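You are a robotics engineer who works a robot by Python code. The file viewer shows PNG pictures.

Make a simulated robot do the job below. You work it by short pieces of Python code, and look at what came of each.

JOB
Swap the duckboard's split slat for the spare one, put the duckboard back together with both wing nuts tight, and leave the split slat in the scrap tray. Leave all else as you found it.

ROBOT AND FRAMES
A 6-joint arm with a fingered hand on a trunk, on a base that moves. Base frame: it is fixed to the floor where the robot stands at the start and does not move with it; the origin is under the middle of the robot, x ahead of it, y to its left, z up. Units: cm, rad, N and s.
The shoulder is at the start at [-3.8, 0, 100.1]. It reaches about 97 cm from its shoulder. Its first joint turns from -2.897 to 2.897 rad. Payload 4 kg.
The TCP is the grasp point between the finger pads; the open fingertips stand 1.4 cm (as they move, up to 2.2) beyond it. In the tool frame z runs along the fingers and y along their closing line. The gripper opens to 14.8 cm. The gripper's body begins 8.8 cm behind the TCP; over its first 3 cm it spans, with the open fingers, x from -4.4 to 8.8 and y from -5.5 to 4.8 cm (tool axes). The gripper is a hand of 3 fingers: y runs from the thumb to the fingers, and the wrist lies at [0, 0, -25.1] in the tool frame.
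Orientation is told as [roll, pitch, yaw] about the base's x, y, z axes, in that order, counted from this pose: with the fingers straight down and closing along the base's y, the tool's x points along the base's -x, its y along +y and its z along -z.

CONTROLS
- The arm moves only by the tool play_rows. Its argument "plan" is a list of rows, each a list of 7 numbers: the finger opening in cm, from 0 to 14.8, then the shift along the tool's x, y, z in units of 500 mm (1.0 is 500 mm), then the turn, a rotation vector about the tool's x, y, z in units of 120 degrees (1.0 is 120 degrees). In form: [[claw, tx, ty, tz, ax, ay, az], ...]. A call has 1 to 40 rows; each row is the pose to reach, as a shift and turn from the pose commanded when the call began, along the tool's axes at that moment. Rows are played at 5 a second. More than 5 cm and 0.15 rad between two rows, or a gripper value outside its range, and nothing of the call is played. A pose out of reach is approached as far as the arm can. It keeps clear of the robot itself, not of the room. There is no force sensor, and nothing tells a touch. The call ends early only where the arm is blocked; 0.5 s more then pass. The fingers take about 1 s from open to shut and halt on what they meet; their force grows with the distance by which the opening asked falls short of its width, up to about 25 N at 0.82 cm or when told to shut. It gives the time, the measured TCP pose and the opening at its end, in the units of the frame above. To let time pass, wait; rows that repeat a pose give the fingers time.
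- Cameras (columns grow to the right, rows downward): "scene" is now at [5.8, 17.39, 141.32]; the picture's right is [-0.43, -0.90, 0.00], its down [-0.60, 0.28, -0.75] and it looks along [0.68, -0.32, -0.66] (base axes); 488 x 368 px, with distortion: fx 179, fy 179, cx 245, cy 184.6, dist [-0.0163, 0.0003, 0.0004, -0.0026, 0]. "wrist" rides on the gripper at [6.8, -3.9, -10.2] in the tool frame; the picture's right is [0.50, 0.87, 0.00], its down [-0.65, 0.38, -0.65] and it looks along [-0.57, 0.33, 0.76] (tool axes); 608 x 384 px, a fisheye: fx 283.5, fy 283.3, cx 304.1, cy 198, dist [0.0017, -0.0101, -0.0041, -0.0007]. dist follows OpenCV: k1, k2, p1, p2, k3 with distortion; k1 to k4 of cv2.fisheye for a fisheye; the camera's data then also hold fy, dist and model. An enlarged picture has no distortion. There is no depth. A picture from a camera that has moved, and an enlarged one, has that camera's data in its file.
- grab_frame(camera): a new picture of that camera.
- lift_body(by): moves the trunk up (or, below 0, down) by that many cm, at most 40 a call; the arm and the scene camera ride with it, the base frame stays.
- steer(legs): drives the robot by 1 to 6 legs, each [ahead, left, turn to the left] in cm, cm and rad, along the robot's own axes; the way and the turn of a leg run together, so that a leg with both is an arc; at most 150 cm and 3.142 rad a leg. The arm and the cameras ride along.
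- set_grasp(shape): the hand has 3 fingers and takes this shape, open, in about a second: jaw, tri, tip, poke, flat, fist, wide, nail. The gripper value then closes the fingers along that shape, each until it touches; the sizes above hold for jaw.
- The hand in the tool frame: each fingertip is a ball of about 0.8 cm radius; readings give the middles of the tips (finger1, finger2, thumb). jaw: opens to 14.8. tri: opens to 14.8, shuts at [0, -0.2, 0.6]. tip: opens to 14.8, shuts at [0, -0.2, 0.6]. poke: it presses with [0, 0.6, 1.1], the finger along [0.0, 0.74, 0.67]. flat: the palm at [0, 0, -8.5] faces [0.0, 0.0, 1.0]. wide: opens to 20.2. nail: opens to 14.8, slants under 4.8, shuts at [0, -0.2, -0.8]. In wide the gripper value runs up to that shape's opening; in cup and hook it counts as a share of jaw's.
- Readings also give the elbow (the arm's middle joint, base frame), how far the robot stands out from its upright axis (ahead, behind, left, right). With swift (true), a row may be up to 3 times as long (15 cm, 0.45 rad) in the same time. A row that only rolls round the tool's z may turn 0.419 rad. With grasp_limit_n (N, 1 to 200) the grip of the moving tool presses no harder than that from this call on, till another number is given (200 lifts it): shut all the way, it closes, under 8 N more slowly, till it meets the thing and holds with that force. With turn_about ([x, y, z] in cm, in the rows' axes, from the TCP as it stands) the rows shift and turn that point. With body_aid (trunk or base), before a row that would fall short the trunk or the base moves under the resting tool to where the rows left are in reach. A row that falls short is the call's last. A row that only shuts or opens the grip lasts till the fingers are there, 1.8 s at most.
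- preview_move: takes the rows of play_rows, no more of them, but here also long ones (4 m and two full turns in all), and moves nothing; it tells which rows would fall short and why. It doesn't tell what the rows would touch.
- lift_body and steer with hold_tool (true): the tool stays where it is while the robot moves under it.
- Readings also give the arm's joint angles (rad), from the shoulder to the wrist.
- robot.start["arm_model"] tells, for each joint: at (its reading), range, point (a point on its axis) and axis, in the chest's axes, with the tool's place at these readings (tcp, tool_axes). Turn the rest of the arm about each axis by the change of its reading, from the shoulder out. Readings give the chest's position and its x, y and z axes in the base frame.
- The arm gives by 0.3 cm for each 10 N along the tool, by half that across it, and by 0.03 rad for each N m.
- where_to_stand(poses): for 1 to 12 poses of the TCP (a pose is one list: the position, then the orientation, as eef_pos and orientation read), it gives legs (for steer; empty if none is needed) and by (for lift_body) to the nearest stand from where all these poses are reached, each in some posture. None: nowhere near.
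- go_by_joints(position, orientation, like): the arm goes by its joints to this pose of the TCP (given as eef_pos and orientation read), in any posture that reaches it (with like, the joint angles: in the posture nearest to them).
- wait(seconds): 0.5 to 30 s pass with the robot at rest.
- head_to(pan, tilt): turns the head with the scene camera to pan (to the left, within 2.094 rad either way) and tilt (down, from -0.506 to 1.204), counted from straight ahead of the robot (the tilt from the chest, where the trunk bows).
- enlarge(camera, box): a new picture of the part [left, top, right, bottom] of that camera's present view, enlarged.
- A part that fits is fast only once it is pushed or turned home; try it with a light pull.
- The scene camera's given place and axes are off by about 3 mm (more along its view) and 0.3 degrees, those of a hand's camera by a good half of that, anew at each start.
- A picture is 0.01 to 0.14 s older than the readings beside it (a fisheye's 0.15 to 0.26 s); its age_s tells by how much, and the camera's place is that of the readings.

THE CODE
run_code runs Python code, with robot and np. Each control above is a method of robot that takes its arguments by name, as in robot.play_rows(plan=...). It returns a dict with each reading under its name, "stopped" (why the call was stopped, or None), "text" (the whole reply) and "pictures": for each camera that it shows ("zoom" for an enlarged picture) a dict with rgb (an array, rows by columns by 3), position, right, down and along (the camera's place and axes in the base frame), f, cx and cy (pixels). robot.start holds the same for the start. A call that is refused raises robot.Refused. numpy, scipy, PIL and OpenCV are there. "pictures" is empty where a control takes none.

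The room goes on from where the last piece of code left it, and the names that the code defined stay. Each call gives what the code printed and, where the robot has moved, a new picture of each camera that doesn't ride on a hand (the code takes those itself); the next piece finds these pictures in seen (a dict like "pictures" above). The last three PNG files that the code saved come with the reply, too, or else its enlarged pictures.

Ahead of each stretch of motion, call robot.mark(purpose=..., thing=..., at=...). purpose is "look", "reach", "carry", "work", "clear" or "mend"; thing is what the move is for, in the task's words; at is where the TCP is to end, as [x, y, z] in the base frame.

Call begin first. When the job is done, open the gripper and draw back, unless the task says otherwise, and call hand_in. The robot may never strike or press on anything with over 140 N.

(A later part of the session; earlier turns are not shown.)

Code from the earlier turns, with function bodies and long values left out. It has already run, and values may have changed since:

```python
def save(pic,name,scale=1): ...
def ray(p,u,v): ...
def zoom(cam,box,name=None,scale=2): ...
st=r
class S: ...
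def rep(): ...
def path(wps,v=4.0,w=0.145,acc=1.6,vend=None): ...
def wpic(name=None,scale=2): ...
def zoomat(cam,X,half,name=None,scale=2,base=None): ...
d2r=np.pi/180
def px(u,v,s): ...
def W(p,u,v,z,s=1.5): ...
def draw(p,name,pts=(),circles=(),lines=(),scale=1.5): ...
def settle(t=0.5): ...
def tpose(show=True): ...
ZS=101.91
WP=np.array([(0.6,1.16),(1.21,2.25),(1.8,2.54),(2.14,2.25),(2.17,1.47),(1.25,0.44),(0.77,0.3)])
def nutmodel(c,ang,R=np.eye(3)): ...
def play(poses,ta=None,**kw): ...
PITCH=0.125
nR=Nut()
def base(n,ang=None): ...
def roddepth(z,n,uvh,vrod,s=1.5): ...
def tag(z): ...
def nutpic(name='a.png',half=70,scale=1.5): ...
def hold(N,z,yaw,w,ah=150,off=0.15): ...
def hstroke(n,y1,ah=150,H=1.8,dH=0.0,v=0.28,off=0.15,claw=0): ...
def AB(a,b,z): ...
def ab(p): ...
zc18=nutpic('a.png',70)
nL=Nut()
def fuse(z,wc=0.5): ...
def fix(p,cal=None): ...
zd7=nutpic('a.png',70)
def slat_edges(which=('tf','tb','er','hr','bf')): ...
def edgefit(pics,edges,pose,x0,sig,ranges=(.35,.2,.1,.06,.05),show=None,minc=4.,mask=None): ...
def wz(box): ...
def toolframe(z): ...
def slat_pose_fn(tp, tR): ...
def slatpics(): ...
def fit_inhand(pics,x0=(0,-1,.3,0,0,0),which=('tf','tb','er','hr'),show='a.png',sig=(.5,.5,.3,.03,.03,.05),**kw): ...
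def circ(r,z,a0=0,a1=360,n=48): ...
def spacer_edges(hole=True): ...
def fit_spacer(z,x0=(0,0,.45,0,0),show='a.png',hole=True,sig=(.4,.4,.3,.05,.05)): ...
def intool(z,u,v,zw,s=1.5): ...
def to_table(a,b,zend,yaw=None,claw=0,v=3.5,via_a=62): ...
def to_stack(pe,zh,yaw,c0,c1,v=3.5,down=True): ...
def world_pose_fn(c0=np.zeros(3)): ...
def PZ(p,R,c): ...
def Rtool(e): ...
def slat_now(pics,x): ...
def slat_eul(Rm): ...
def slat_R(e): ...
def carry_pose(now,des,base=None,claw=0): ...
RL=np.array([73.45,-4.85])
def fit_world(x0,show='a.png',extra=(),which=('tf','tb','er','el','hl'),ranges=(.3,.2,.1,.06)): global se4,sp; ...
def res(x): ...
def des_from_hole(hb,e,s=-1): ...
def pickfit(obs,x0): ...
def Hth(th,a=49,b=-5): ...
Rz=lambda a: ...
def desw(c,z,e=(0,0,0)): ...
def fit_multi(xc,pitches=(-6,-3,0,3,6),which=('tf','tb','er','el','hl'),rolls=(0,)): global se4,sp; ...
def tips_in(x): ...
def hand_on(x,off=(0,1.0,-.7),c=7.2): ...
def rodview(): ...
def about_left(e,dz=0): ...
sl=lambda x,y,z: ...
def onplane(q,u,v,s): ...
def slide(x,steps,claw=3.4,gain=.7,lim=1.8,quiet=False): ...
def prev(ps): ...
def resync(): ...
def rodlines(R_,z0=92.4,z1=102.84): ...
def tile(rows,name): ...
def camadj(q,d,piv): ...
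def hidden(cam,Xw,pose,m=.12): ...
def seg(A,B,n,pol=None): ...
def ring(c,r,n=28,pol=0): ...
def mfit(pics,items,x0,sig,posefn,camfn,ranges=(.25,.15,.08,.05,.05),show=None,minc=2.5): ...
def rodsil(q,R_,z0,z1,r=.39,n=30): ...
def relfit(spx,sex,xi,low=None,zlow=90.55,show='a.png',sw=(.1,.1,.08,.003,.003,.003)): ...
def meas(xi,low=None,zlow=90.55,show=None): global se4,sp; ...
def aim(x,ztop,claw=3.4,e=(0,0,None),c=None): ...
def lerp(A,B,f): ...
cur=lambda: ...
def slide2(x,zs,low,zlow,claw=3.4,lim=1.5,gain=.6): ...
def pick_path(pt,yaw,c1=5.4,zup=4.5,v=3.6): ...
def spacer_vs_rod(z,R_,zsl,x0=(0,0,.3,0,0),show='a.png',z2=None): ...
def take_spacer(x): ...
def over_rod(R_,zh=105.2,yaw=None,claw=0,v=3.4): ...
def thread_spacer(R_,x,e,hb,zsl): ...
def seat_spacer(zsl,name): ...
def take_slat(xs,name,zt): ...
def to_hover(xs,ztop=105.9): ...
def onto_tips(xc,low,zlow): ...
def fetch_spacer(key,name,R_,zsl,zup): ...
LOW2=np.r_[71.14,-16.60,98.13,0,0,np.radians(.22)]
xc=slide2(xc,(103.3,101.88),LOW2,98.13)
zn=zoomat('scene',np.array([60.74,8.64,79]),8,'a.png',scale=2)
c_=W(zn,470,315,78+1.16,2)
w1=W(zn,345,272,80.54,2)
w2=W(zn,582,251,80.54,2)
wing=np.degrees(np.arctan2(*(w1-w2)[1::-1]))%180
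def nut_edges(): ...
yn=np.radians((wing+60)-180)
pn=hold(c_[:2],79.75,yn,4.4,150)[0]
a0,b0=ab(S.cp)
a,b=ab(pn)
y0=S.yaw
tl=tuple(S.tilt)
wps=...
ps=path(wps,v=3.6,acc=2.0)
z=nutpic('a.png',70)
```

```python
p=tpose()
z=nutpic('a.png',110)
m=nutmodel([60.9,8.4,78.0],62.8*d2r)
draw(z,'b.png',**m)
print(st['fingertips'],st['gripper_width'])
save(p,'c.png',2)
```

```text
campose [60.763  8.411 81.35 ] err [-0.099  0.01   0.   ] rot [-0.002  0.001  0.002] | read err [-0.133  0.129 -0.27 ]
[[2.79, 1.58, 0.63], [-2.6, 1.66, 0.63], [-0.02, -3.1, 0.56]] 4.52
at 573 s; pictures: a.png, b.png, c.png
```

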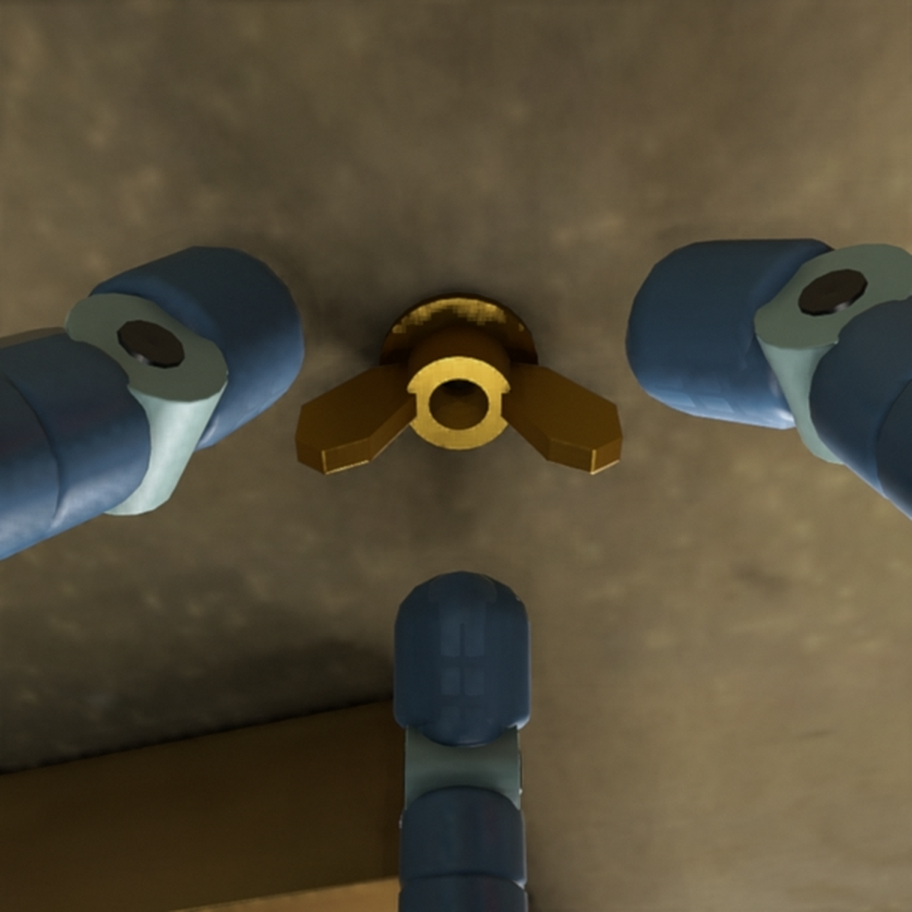

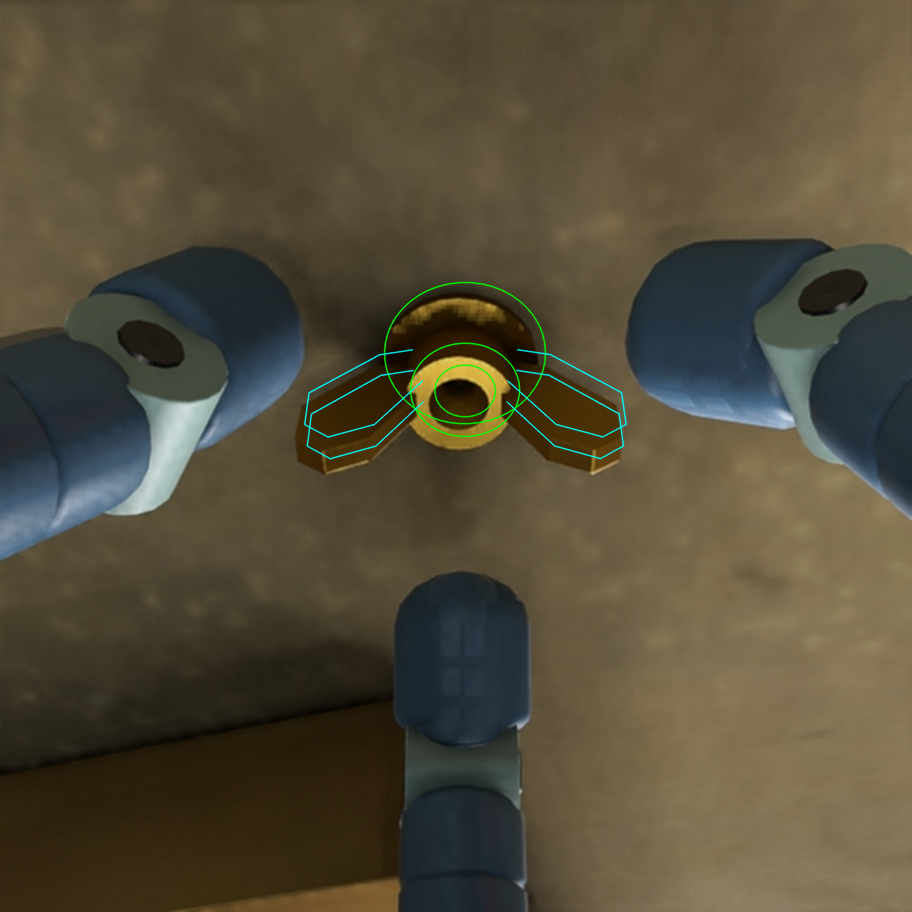

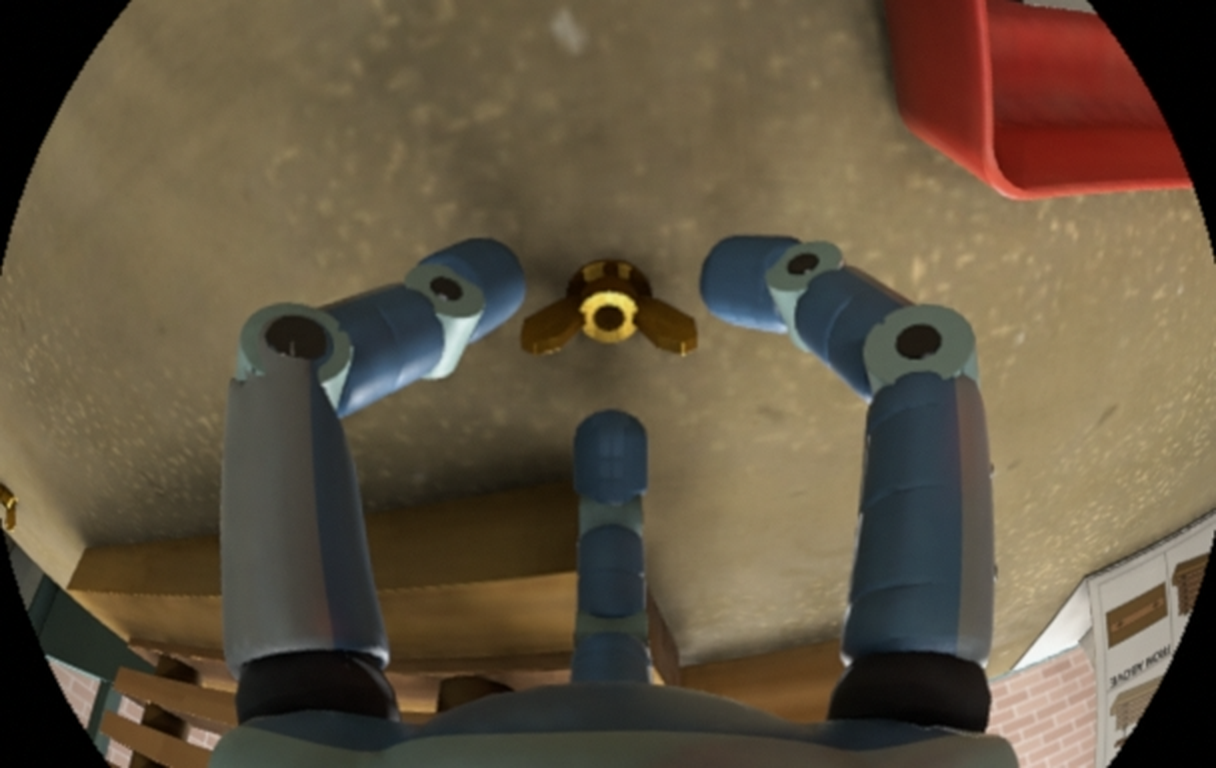

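```python
Xw,Xt=intool(z,459,403,79.16)
print(Xw,Xt, np.degrees(np.arctan2(Xt[1],Xt[0])))
tp,tR=toolframe(z);print(tp,S.cp,S.p)
print(hold(Xw,79.75,yn,0)[0]-tp, pn-S.cp)
draw(z,'b.png',**nutmodel([Xw[0],Xw[1],78.0],62.8*d2r))
```

```text
[61.043  8.236 79.16 ] [-0.265  0.105  2.19 ] 158.38286285098047
[60.813  8.406 81.35 ] [60.863  8.401 81.35 ] [60.73  8.53 81.08]
[ 0.097 -0.101 -1.6  ] [ 0.   0.  -1.6]
at 573 s; pictures: b.png
```

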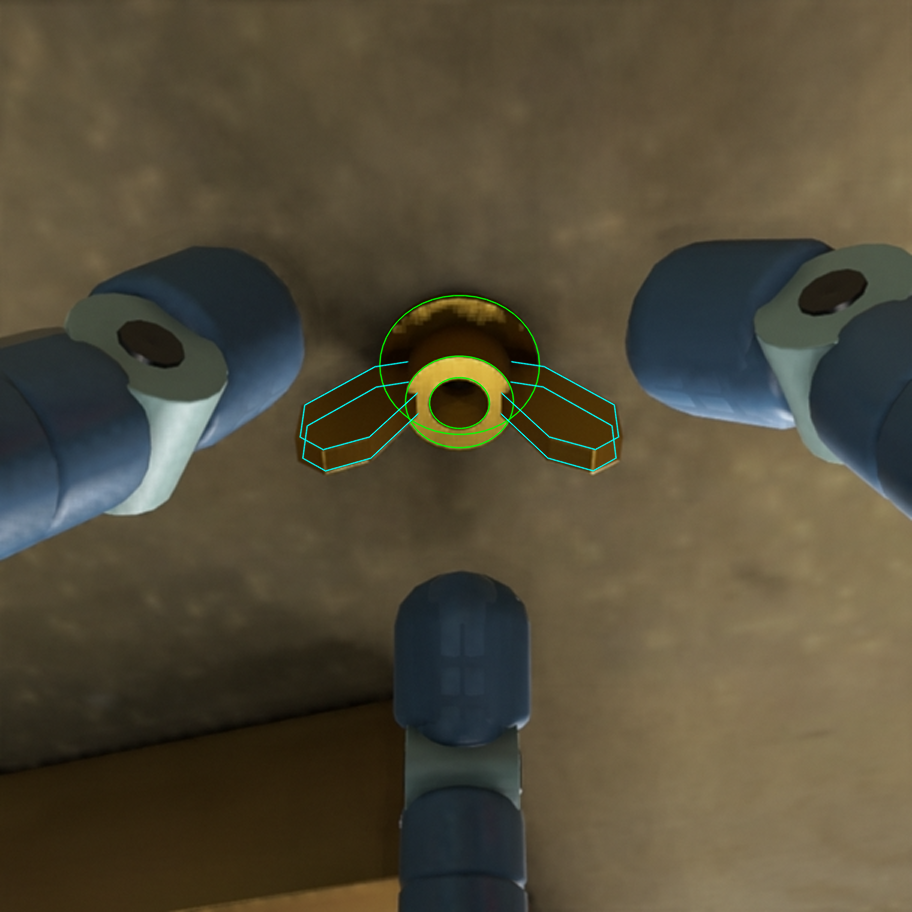

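```python
pn=np.array([60.95,8.31,79.73])
robot.mark(purpose='reach',thing='left wing nut',at=[float(x) for x in pn])
p0=S.cp.copy()
P=[(p0+(pn-p0)*f,yn,4.6-(4.6-3.6)*f) for f in (.25,.62,.92,1.0)]+[(pn,yn,3.0),(pn,yn,0)]
r=play(P,grasp_limit_n=4);rep()
settle();rep()
z=nutpic('a.png',70)
draw(z,'b.png',**nutmodel([61.043,8.236,78.0],62.8*d2r))
```

```text
t=575.0 cmd [60.95  8.31 79.73] yaw -57.2 | err [ 0.02  0.07 -0.1 ] rot [-0.001  0.     0.003] | w 0.99 tips [[1.17, 0.64, 0.61], [-1.39, 0.79, 0.7], [0.01, -1.32, 0.64]] q [-0.147, 0.824, 0.0, 1.803, -0.038, 0.419, -0.515]
t=575.5 cmd [60.95  8.31 79.73] yaw -57.2 | err [ 0.01  0.06 -0.11] rot [-0.001  0.     0.003] | w 0.87 tips [[1.17, 0.64, 0.61], [-1.39, 0.79, 0.7], [-0.04, -1.23, 0.6]] q [-0.147, 0.824, 0.0, 1.803, -0.038, 0.419, -0.515]
at 575 s; pictures: scene, a.png, b.png
```

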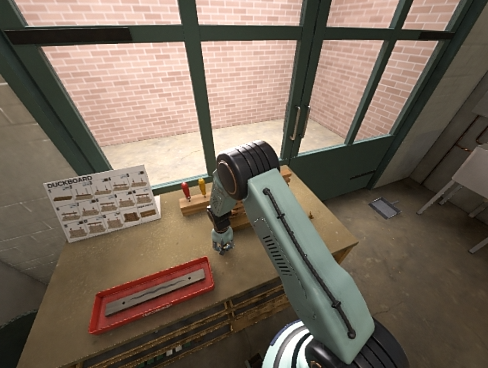

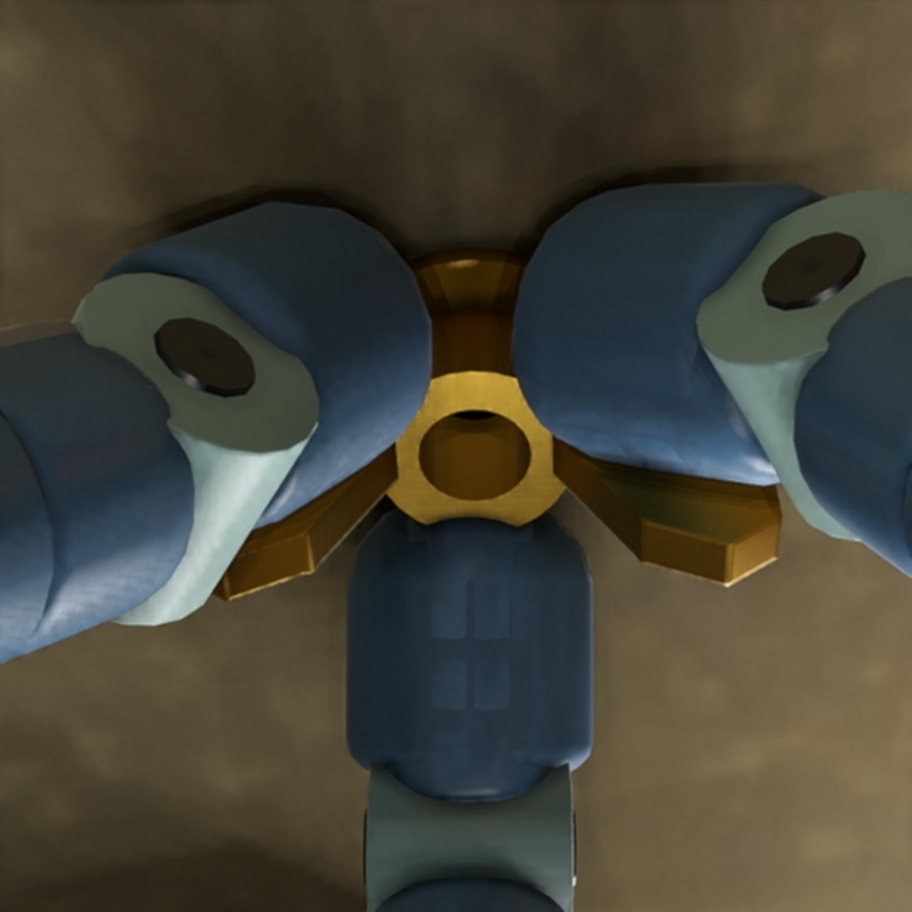

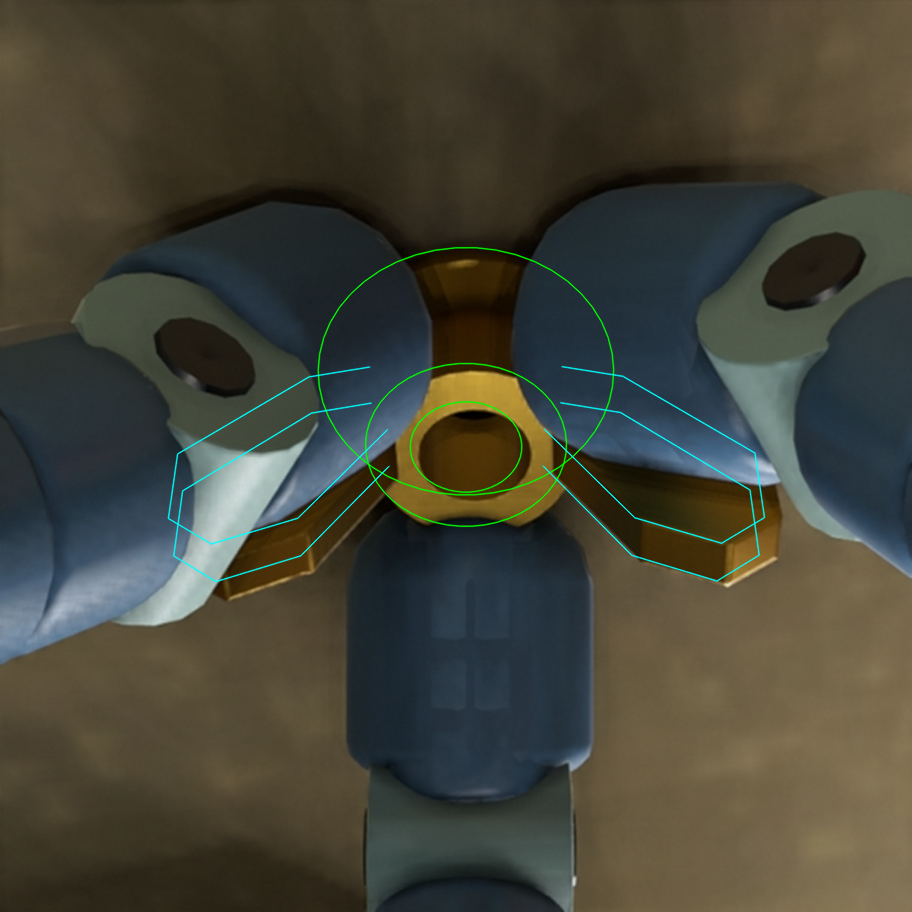

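```python
zG=z
yL=60*d2r
ph=hold(RL,107.2,yL,0,150,0.18)[0]
P=over_rod(ph,107.2,yL)
print(len(P));
for e in P: print(np.round(ab(e[0]),1),round(e[0][2],1),round(e[1]/d2r))
prev(P)
```

```text
19
[58.3 19.7] 80.4 -57
[58.3 19.7] 82.5 -57
[58.3 19.6] 85.7 -56
[58.5 19.1] 88.6 -48
[58.7 18.5] 90.8 -40
[58.9 18. ] 92.7 -32
[59.1 17.4] 94.5 -23
[59.4 16.8] 96.2 -15
[59.7 16.1] 97.8 -7
[60.  15.5] 99.4 1
[60.5 14.7] 101.1 9
[61.4 13.9] 102.7 17
[62.5 13.2] 104.3 26
[63.8 12.3] 105.8 34
[65.4 11.5] 107.1 42
[67.5 10.5] 108.0 50
[70.5  9.5] 108.0 57
[72.4  9.1] 107.5 60
[73.1  9. ] 107.2 60
every row is in reach
fingertips at the last pose, as now bent (base frame): [[72.2, -5.7, 106.5], [73.4, -3.3, 106.4], [74.4, -5.6, 106.5]]
at 575 s; pictures: scene
```

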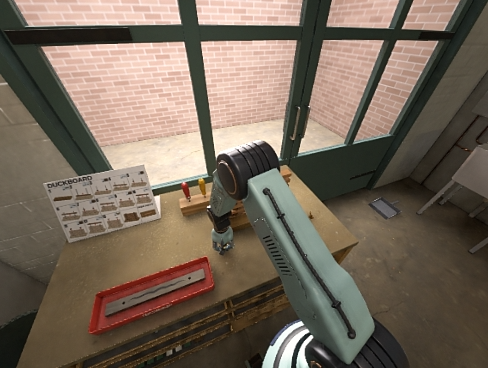

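```python
robot.mark(purpose='carry',thing='left wing nut',at=[float(x) for x in hold(RL,104.1,yL,0,150,.18)[0]])
r=play(P);rep();settle();rep()
tpose()
z=nutpic('a.png',80)
tp,tR=toolframe(z)
cN=tp+tR@np.array([-.16,.10,1.73])
m=nutmodel(cN,(60+120)*d2r)
m['circles']+=[(np.r_[RL[:2],102.84],.3,[0,0,1.]),(np.r_[RL[:2],ZS],.45,[0,0,1.])]
draw(z,'b.png',**m)
zs=zoomat('scene',np.r_[RL[:2],104],14,'c.png',2)
```

```text
t=579.8 cmd [ 73.45  -5.03 107.2 ] yaw 60.0 | err [-0.07  0.04 -0.02] rot [-0.004  0.005 -0.002] | w 0.86 tips [[1.12, 0.58, 0.61], [-1.39, 0.79, 0.7], [-0.04, -1.23, 0.6]] q [0.072, 0.684, 0.0, 1.091, 0.002, 1.269, -2.806]
t=580.3 cmd [ 73.45  -5.03 107.2 ] yaw 60.0 | err [-0.11  0.05 -0.01] rot [-0.005  0.003 -0.004] | w 0.86 tips [[1.12, 0.58, 0.61], [-1.39, 0.79, 0.7], [-0.04, -1.23, 0.6]] q [0.072, 0.682, 0.0, 1.094, 0.002, 1.265, -2.806]
campose [ 73.452  -4.956 107.335] err [0.002 0.074 0.135] rot [-0.004  0.002 -0.005] | read err [-0.11  0.05 -0.01]
at 580 s; pictures: scene, a.png, b.png, c.png
```

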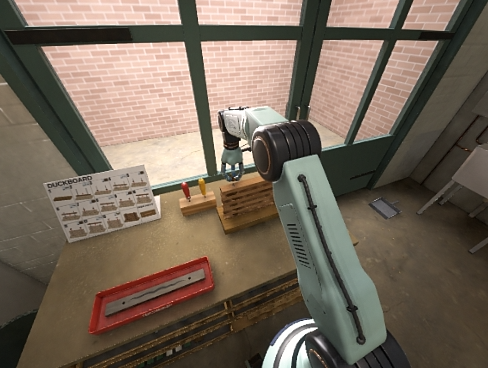

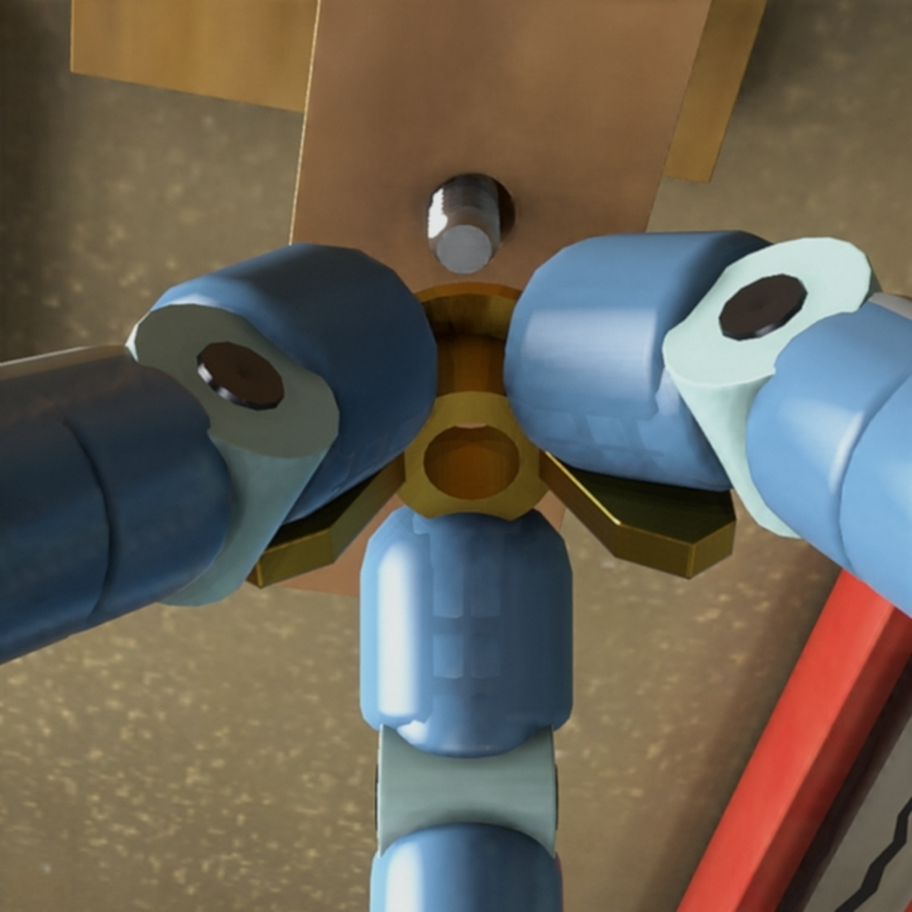

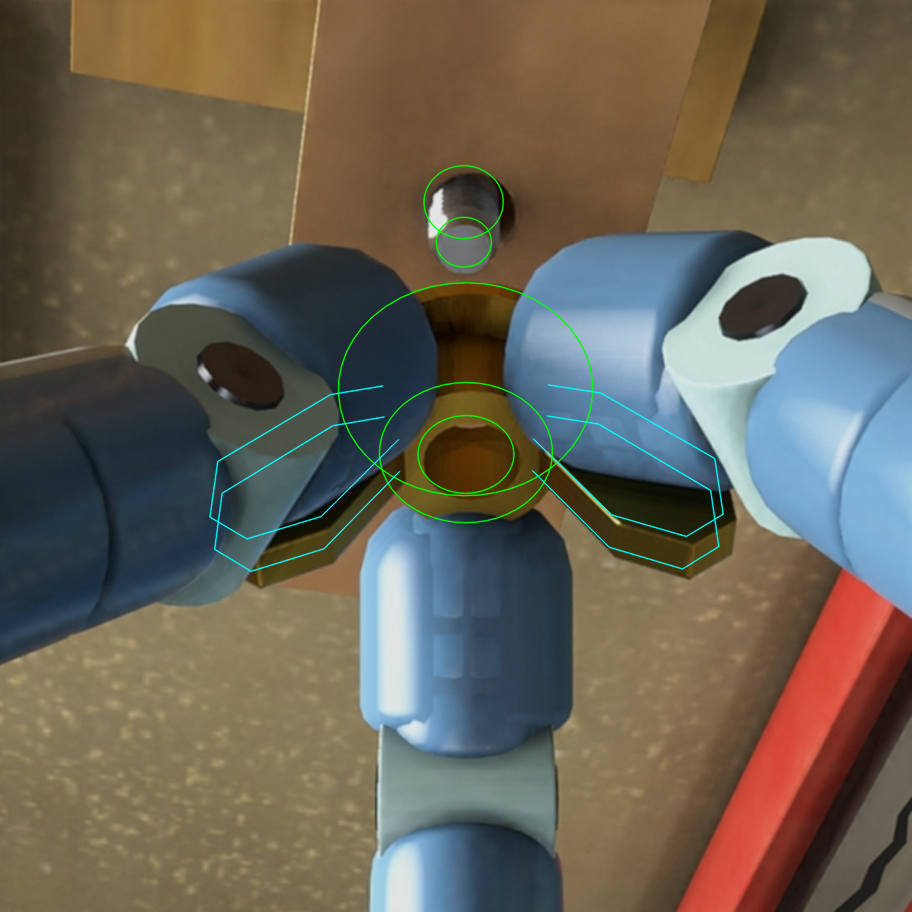

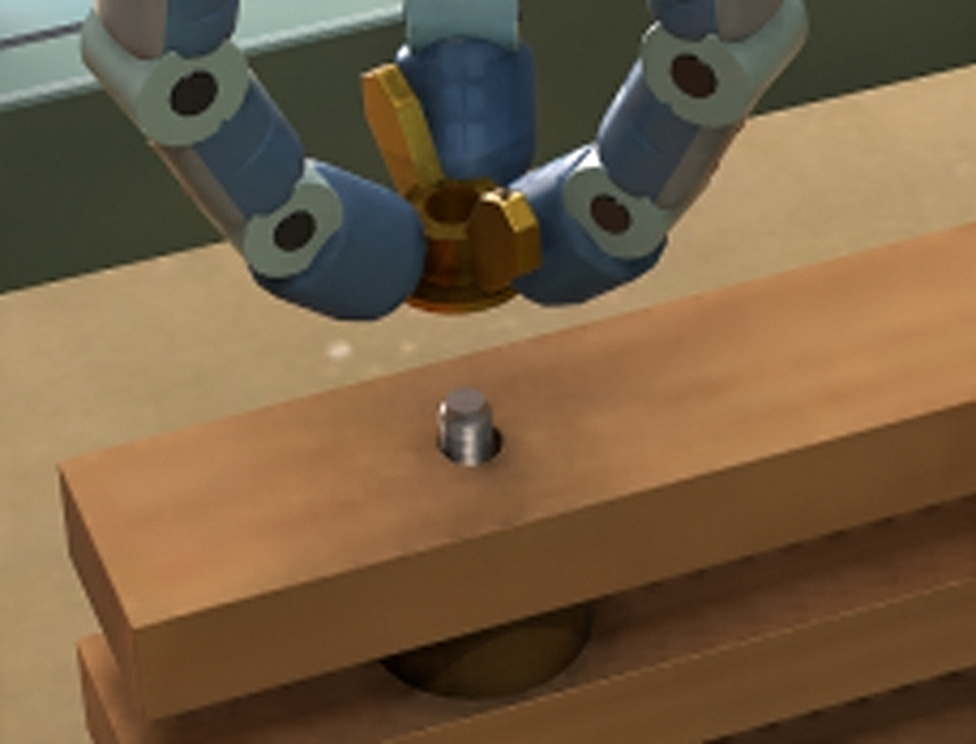

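```python
def tri2(rs):
    A=np.zeros((3,3));b=np.zeros(3)
    for o,d in rs:
        M=np.eye(3)-np.outer(d,d);A+=M;b+=M@o
    X=np.linalg.solve(A,b);return X,[np.linalg.norm((np.eye(3)-np.outer(d,d))@(X-o)) for o,d in rs]
zw=nutpic('a.png',40);
zw=tag(zoom('wrist',[304-40,170-50,304+40,170+30],'a.png',1.5));zw['cam']='wrist'
zs=zoomat('scene',np.r_[RL[:2],104.6],7,'c.png',3)
print(np.asarray(zs['rgb']).shape,np.asarray(zw['rgb']).shape)
```

```text
(372, 488, 3) (608, 608, 3)
at 580 s; pictures: a.png, c.png
```

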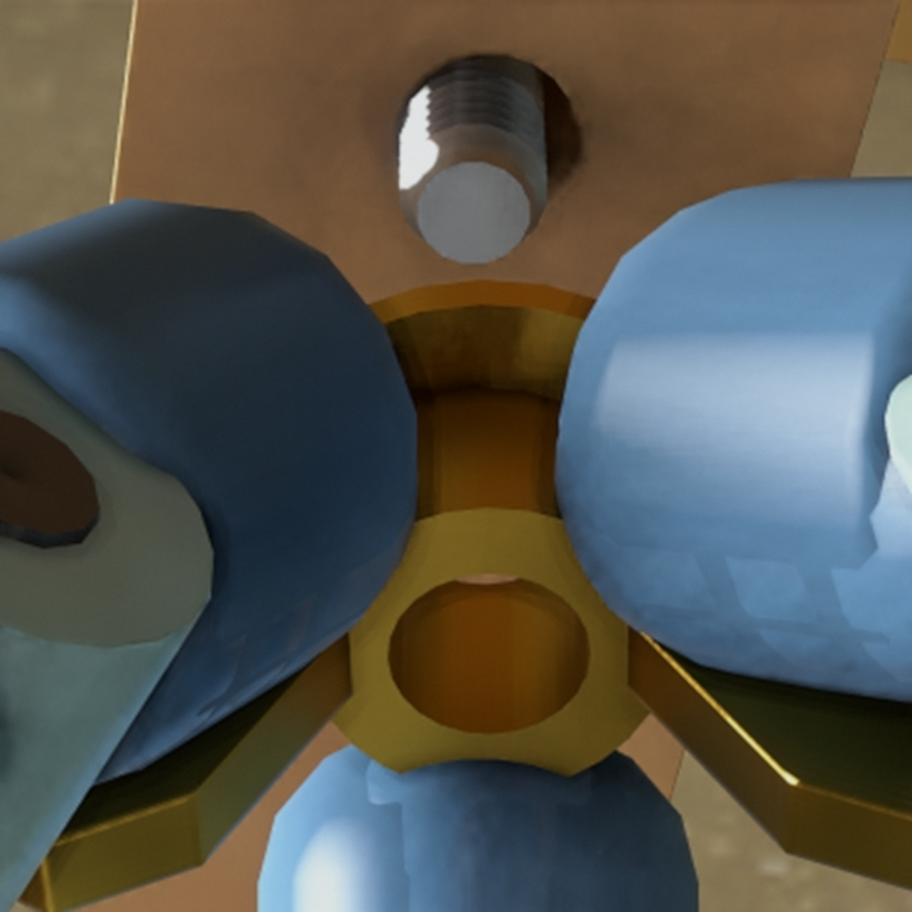

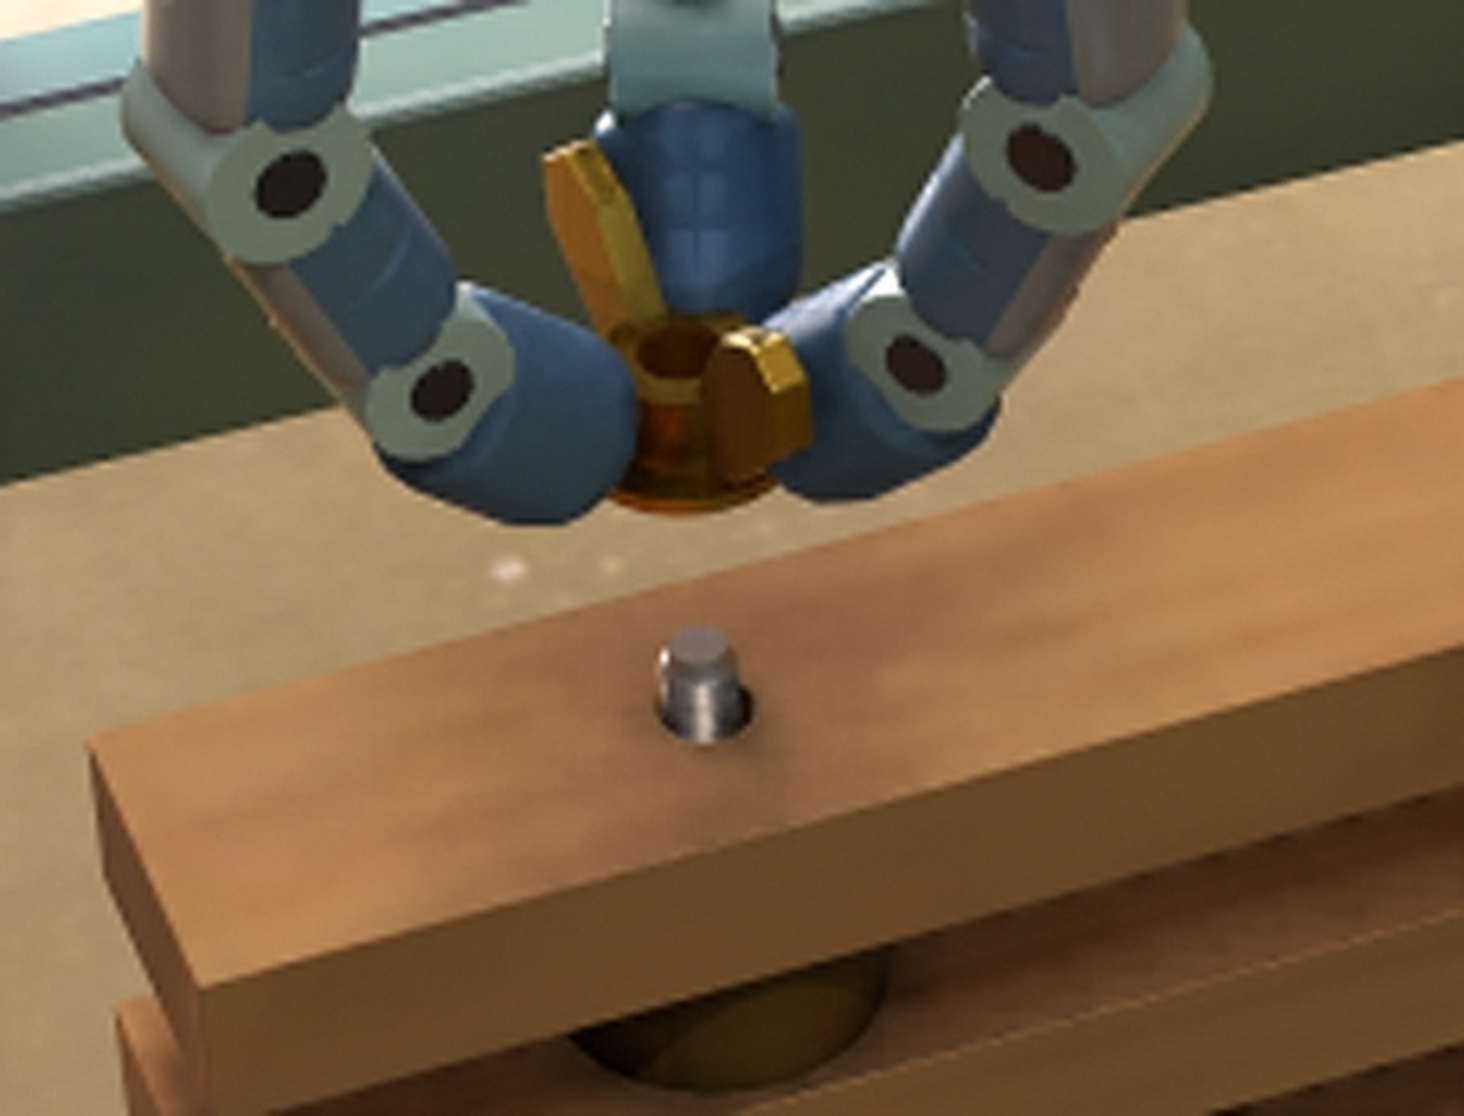

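```python
qw=fix(zw);qs=fix(zs)
Xr,er=tri2([ray(qw,*px(474,212,1.5)),ray(qs,*px(698,647,3))])
Xn,en=tri2([ray(qw,*px(489,653,1.5)),ray(qs,*px(675,354,3))])
print(Xr,er,Xn,en,Xr-Xn)
tp,tR=toolframe(zw);print('tp',tp,'nut in tool',tR.T@(Xn-tp))
print('wrist only',W(zw,474,212,102.84),W(zw,489,653,tp[2]-1.73+1.16))
# wing tips
for uw,us in [((792,780),(570,150)),((48,862),(757,338))]:
    print(tri2([ray(qw,*px(*uw,1.5)),ray(qs,*px(*us,3))]))
m=nutmodel(Xn-[0,0,1.16],(60+122)*d2r)
m['circles']+=[(Xr,.3,[0,0,1.]),(Xn-[0,0,1.16],.43,[0,0,1.]),(Xn-[0,0,1.16],1.2,[0,0,1.])]
draw(zw,'a.png',**m);draw(zs,'b.png',scale=3,**m)
```

```text
[ 73.421  -4.771 102.807] [np.float64(0.02692872324601725), np.float64(0.026928723246024376)] [ 73.39   -4.72  106.675] [np.float64(0.0045457190233427515), np.float64(0.004545719023328243)] [ 0.031 -0.051 -3.868]
tp [ 73.451  -4.993 107.268] nut in tool [-0.208  0.19   0.592]
wrist only [ 73.439  -4.767 102.84 ] [ 73.387  -4.741 106.698]
(array([ 73.019,  -4.634, 108.815]), [np.float64(1.1526490181455684), np.float64(1.1526490181455842)])
(array([ 74.299,  -5.061, 107.129]), [np.float64(1.2603155235771992), np.float64(1.2603155235771957)])
at 580 s; pictures: a.png, b.png
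```

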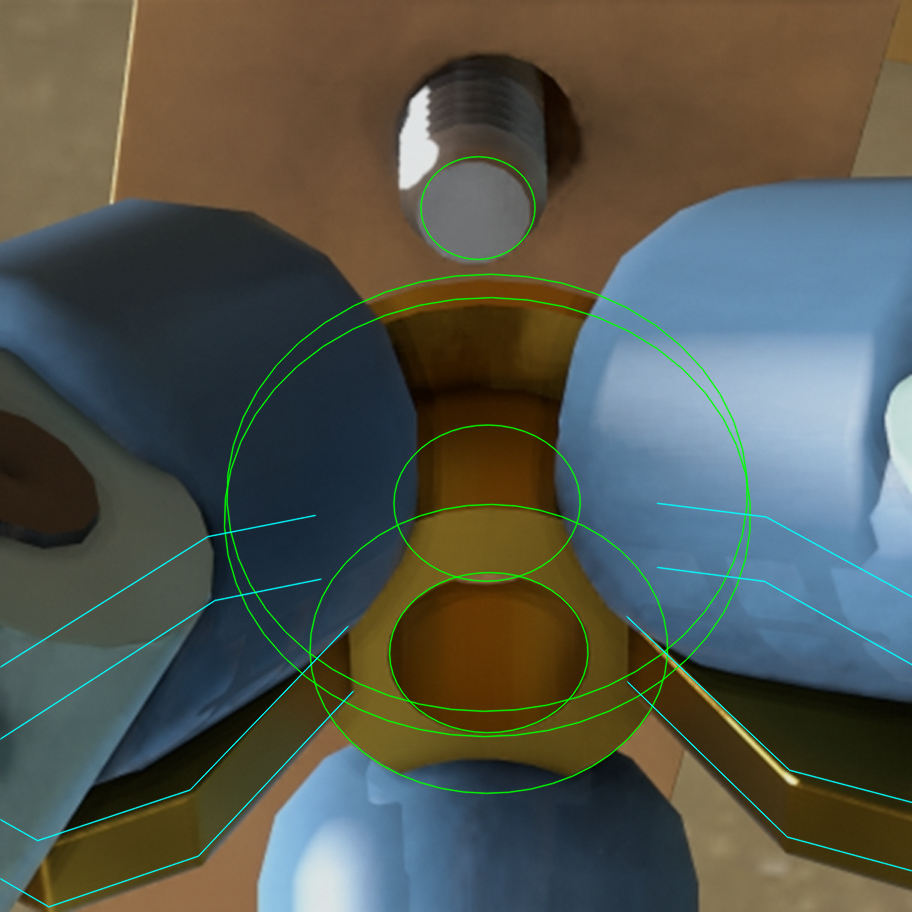

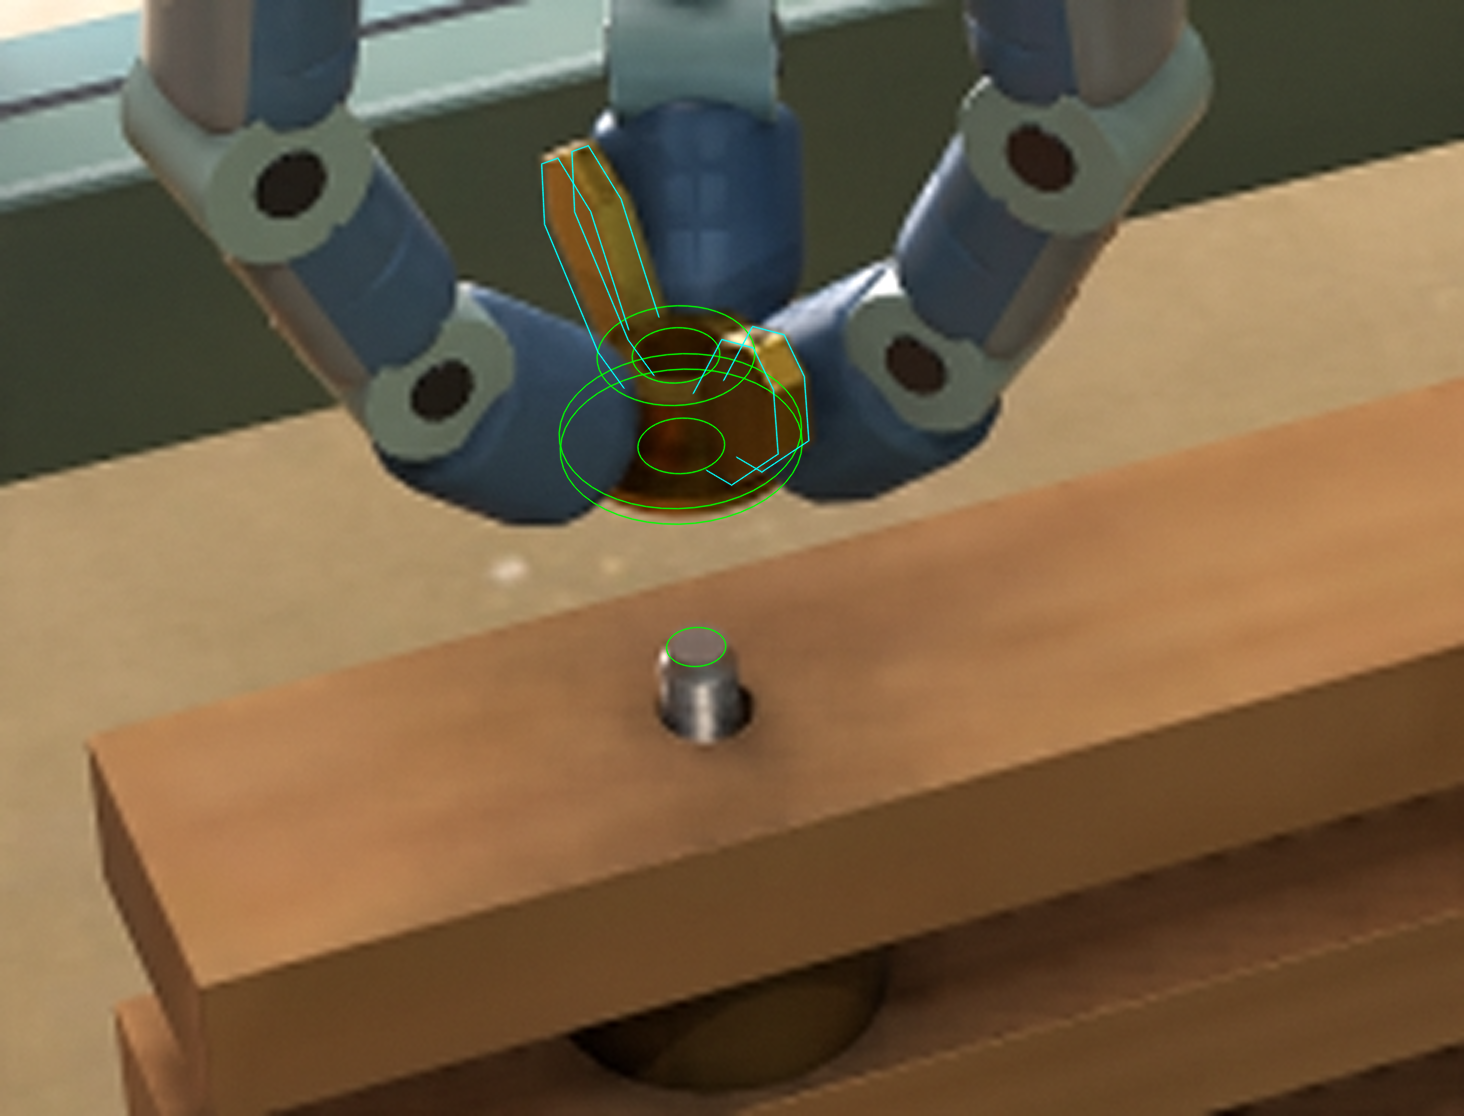

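```python
nL.N=np.array([73.43,-4.81]);AH=137.6;OFF=0.27
p0=S.cp.copy();pe=p0+np.array([0.04,-0.04,0]);pe[2]=104.0
print(pe,hold(nL.N,104.0,yL,0,AH,OFF)[0])
zz=[106.8,105.9,105.1,104.65,104.35,104.12,104.0]
P=[(np.r_[p0[:2]+(pe-p0)[:2]*min(1,(i+1)/2),z_],yL,0) for i,z_ in enumerate(zz)]
r=play(P);rep();settle();tpose()
zw=nutpic('a.png',45)
zs=zoomat('scene',np.r_[RL[:2],103.2],7,'c.png',2)
```

```text
[ 73.49  -5.07 104.  ] [ 73.488  -5.074 104.   ]
t=581.8 cmd [ 73.49  -5.07 104.  ] yaw 60.0 | err [-0.02  0.1   0.1 ] rot [-0.004 -0.001 -0.004] | w 0.86 tips [[1.08, 0.68, 0.6], [-1.39, 0.79, 0.7], [-0.04, -1.23, 0.6]] q [0.072, 0.709, 0.0, 1.14, 0.003, 1.194, -2.806]
campose [ 73.566  -4.914 104.074] err [0.076 0.156 0.074] rot [-0.003 -0.001  0.003] | read err [-0.04  0.12  0.09]
at 582 s; pictures: scene, a.png, c.png
```

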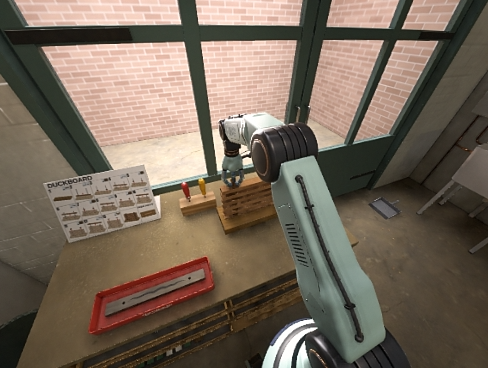

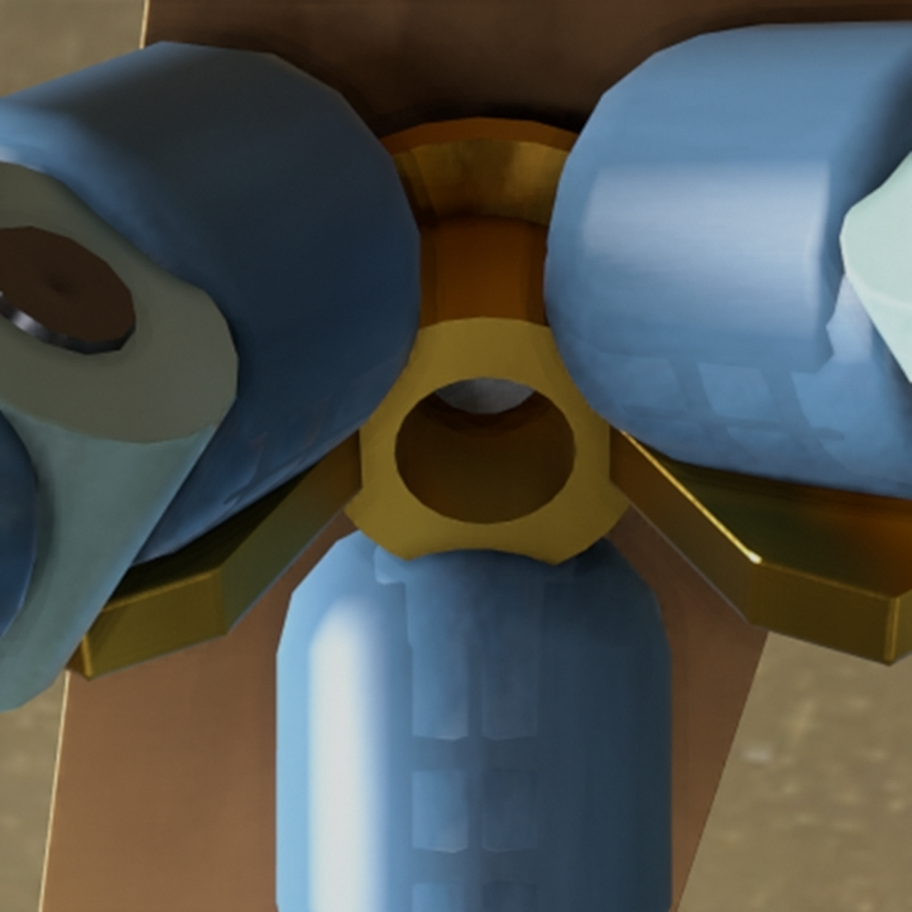

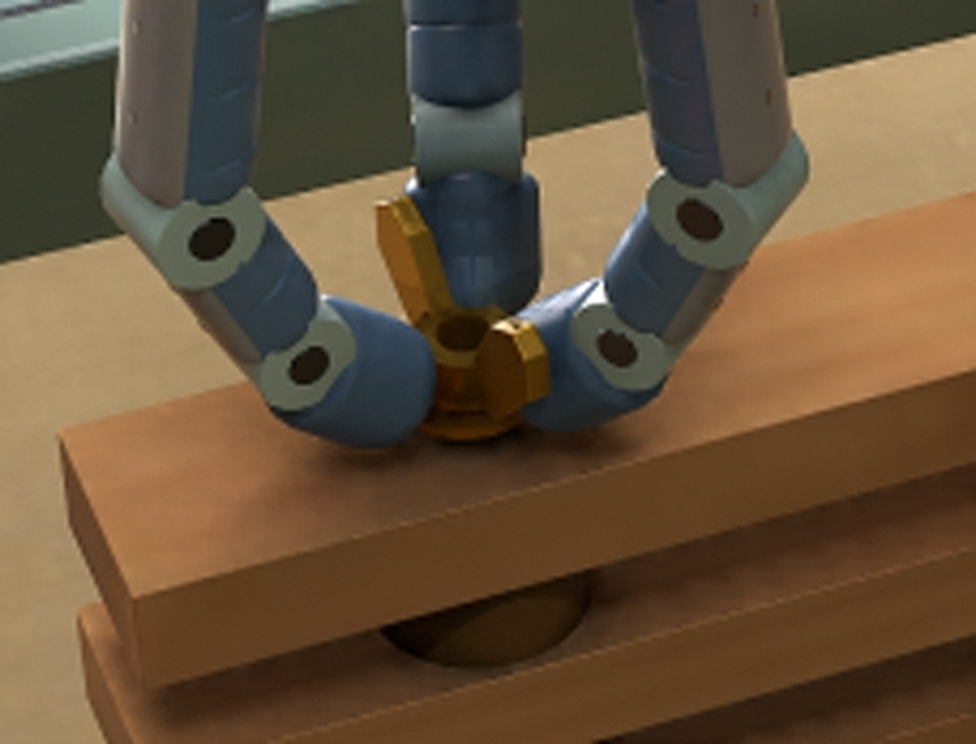

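```python
nL.ang=182.+1080+180;nL.ang0=nL.ang-0.47/PITCH*360;print(nL.ang,nL.ang0,base(nL))
print(roddepth(zw,nL,(486,450),413))
qw=fix(zw);qs=fix(zs)
print(tri2([ray(qw,*px(486,450,1.5)),ray(qs,*px(463,332,2))]))
tp,tR=toolframe(zw);print(tp)
```

```text
1442.0 88.40000000000009 102.38
(array([ 73.46 ,  -4.785, 103.54 ]), np.float64(0.7201789548218045))
(array([ 73.45 ,  -4.807, 103.552]), [np.float64(0.014556390585796653), np.float64(0.014556390585768547)])
[ 73.528  -4.992 104.037]
at 582 s; pictures: none, as the robot has not moved
```

```python
robot.mark(purpose='work',thing='left wing nut',at=[73.43,-4.8,103.8])
P=hstroke(nL,-265,ah=AH,H=1.48,v=0.22,off=OFF)
print(len(P),P[-1])
r=play(P,swift=True);rep();settle();tpose()
zw=nutpic('a.png',45)
zs=zoomat('scene',np.r_[RL[:2],103.2],7,'c.png',2)
```

```text
28 (array([ 73.629,  -4.993, 103.747]), np.float64(-4.625122517784973), 0)
t=588.2 cmd [ 73.629  -4.993 103.747] yaw -265.0 | err [-0.149  0.153  0.103] rot [0.002 0.006 0.006] | w 0.91 tips [[1.14, 0.52, 0.58], [-1.28, 0.8, 0.55], [-0.04, -1.23, 0.6]] q [0.07, 0.717, 0.0, 1.129, 0.007, 1.201, 2.855]
campose [ 73.502  -4.843 103.92 ] err [-0.127  0.149  0.173] rot [0.001 0.005 0.004] | read err [-0.149  0.153  0.103]
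at 589 s; pictures: scene, a.png, c.png
```

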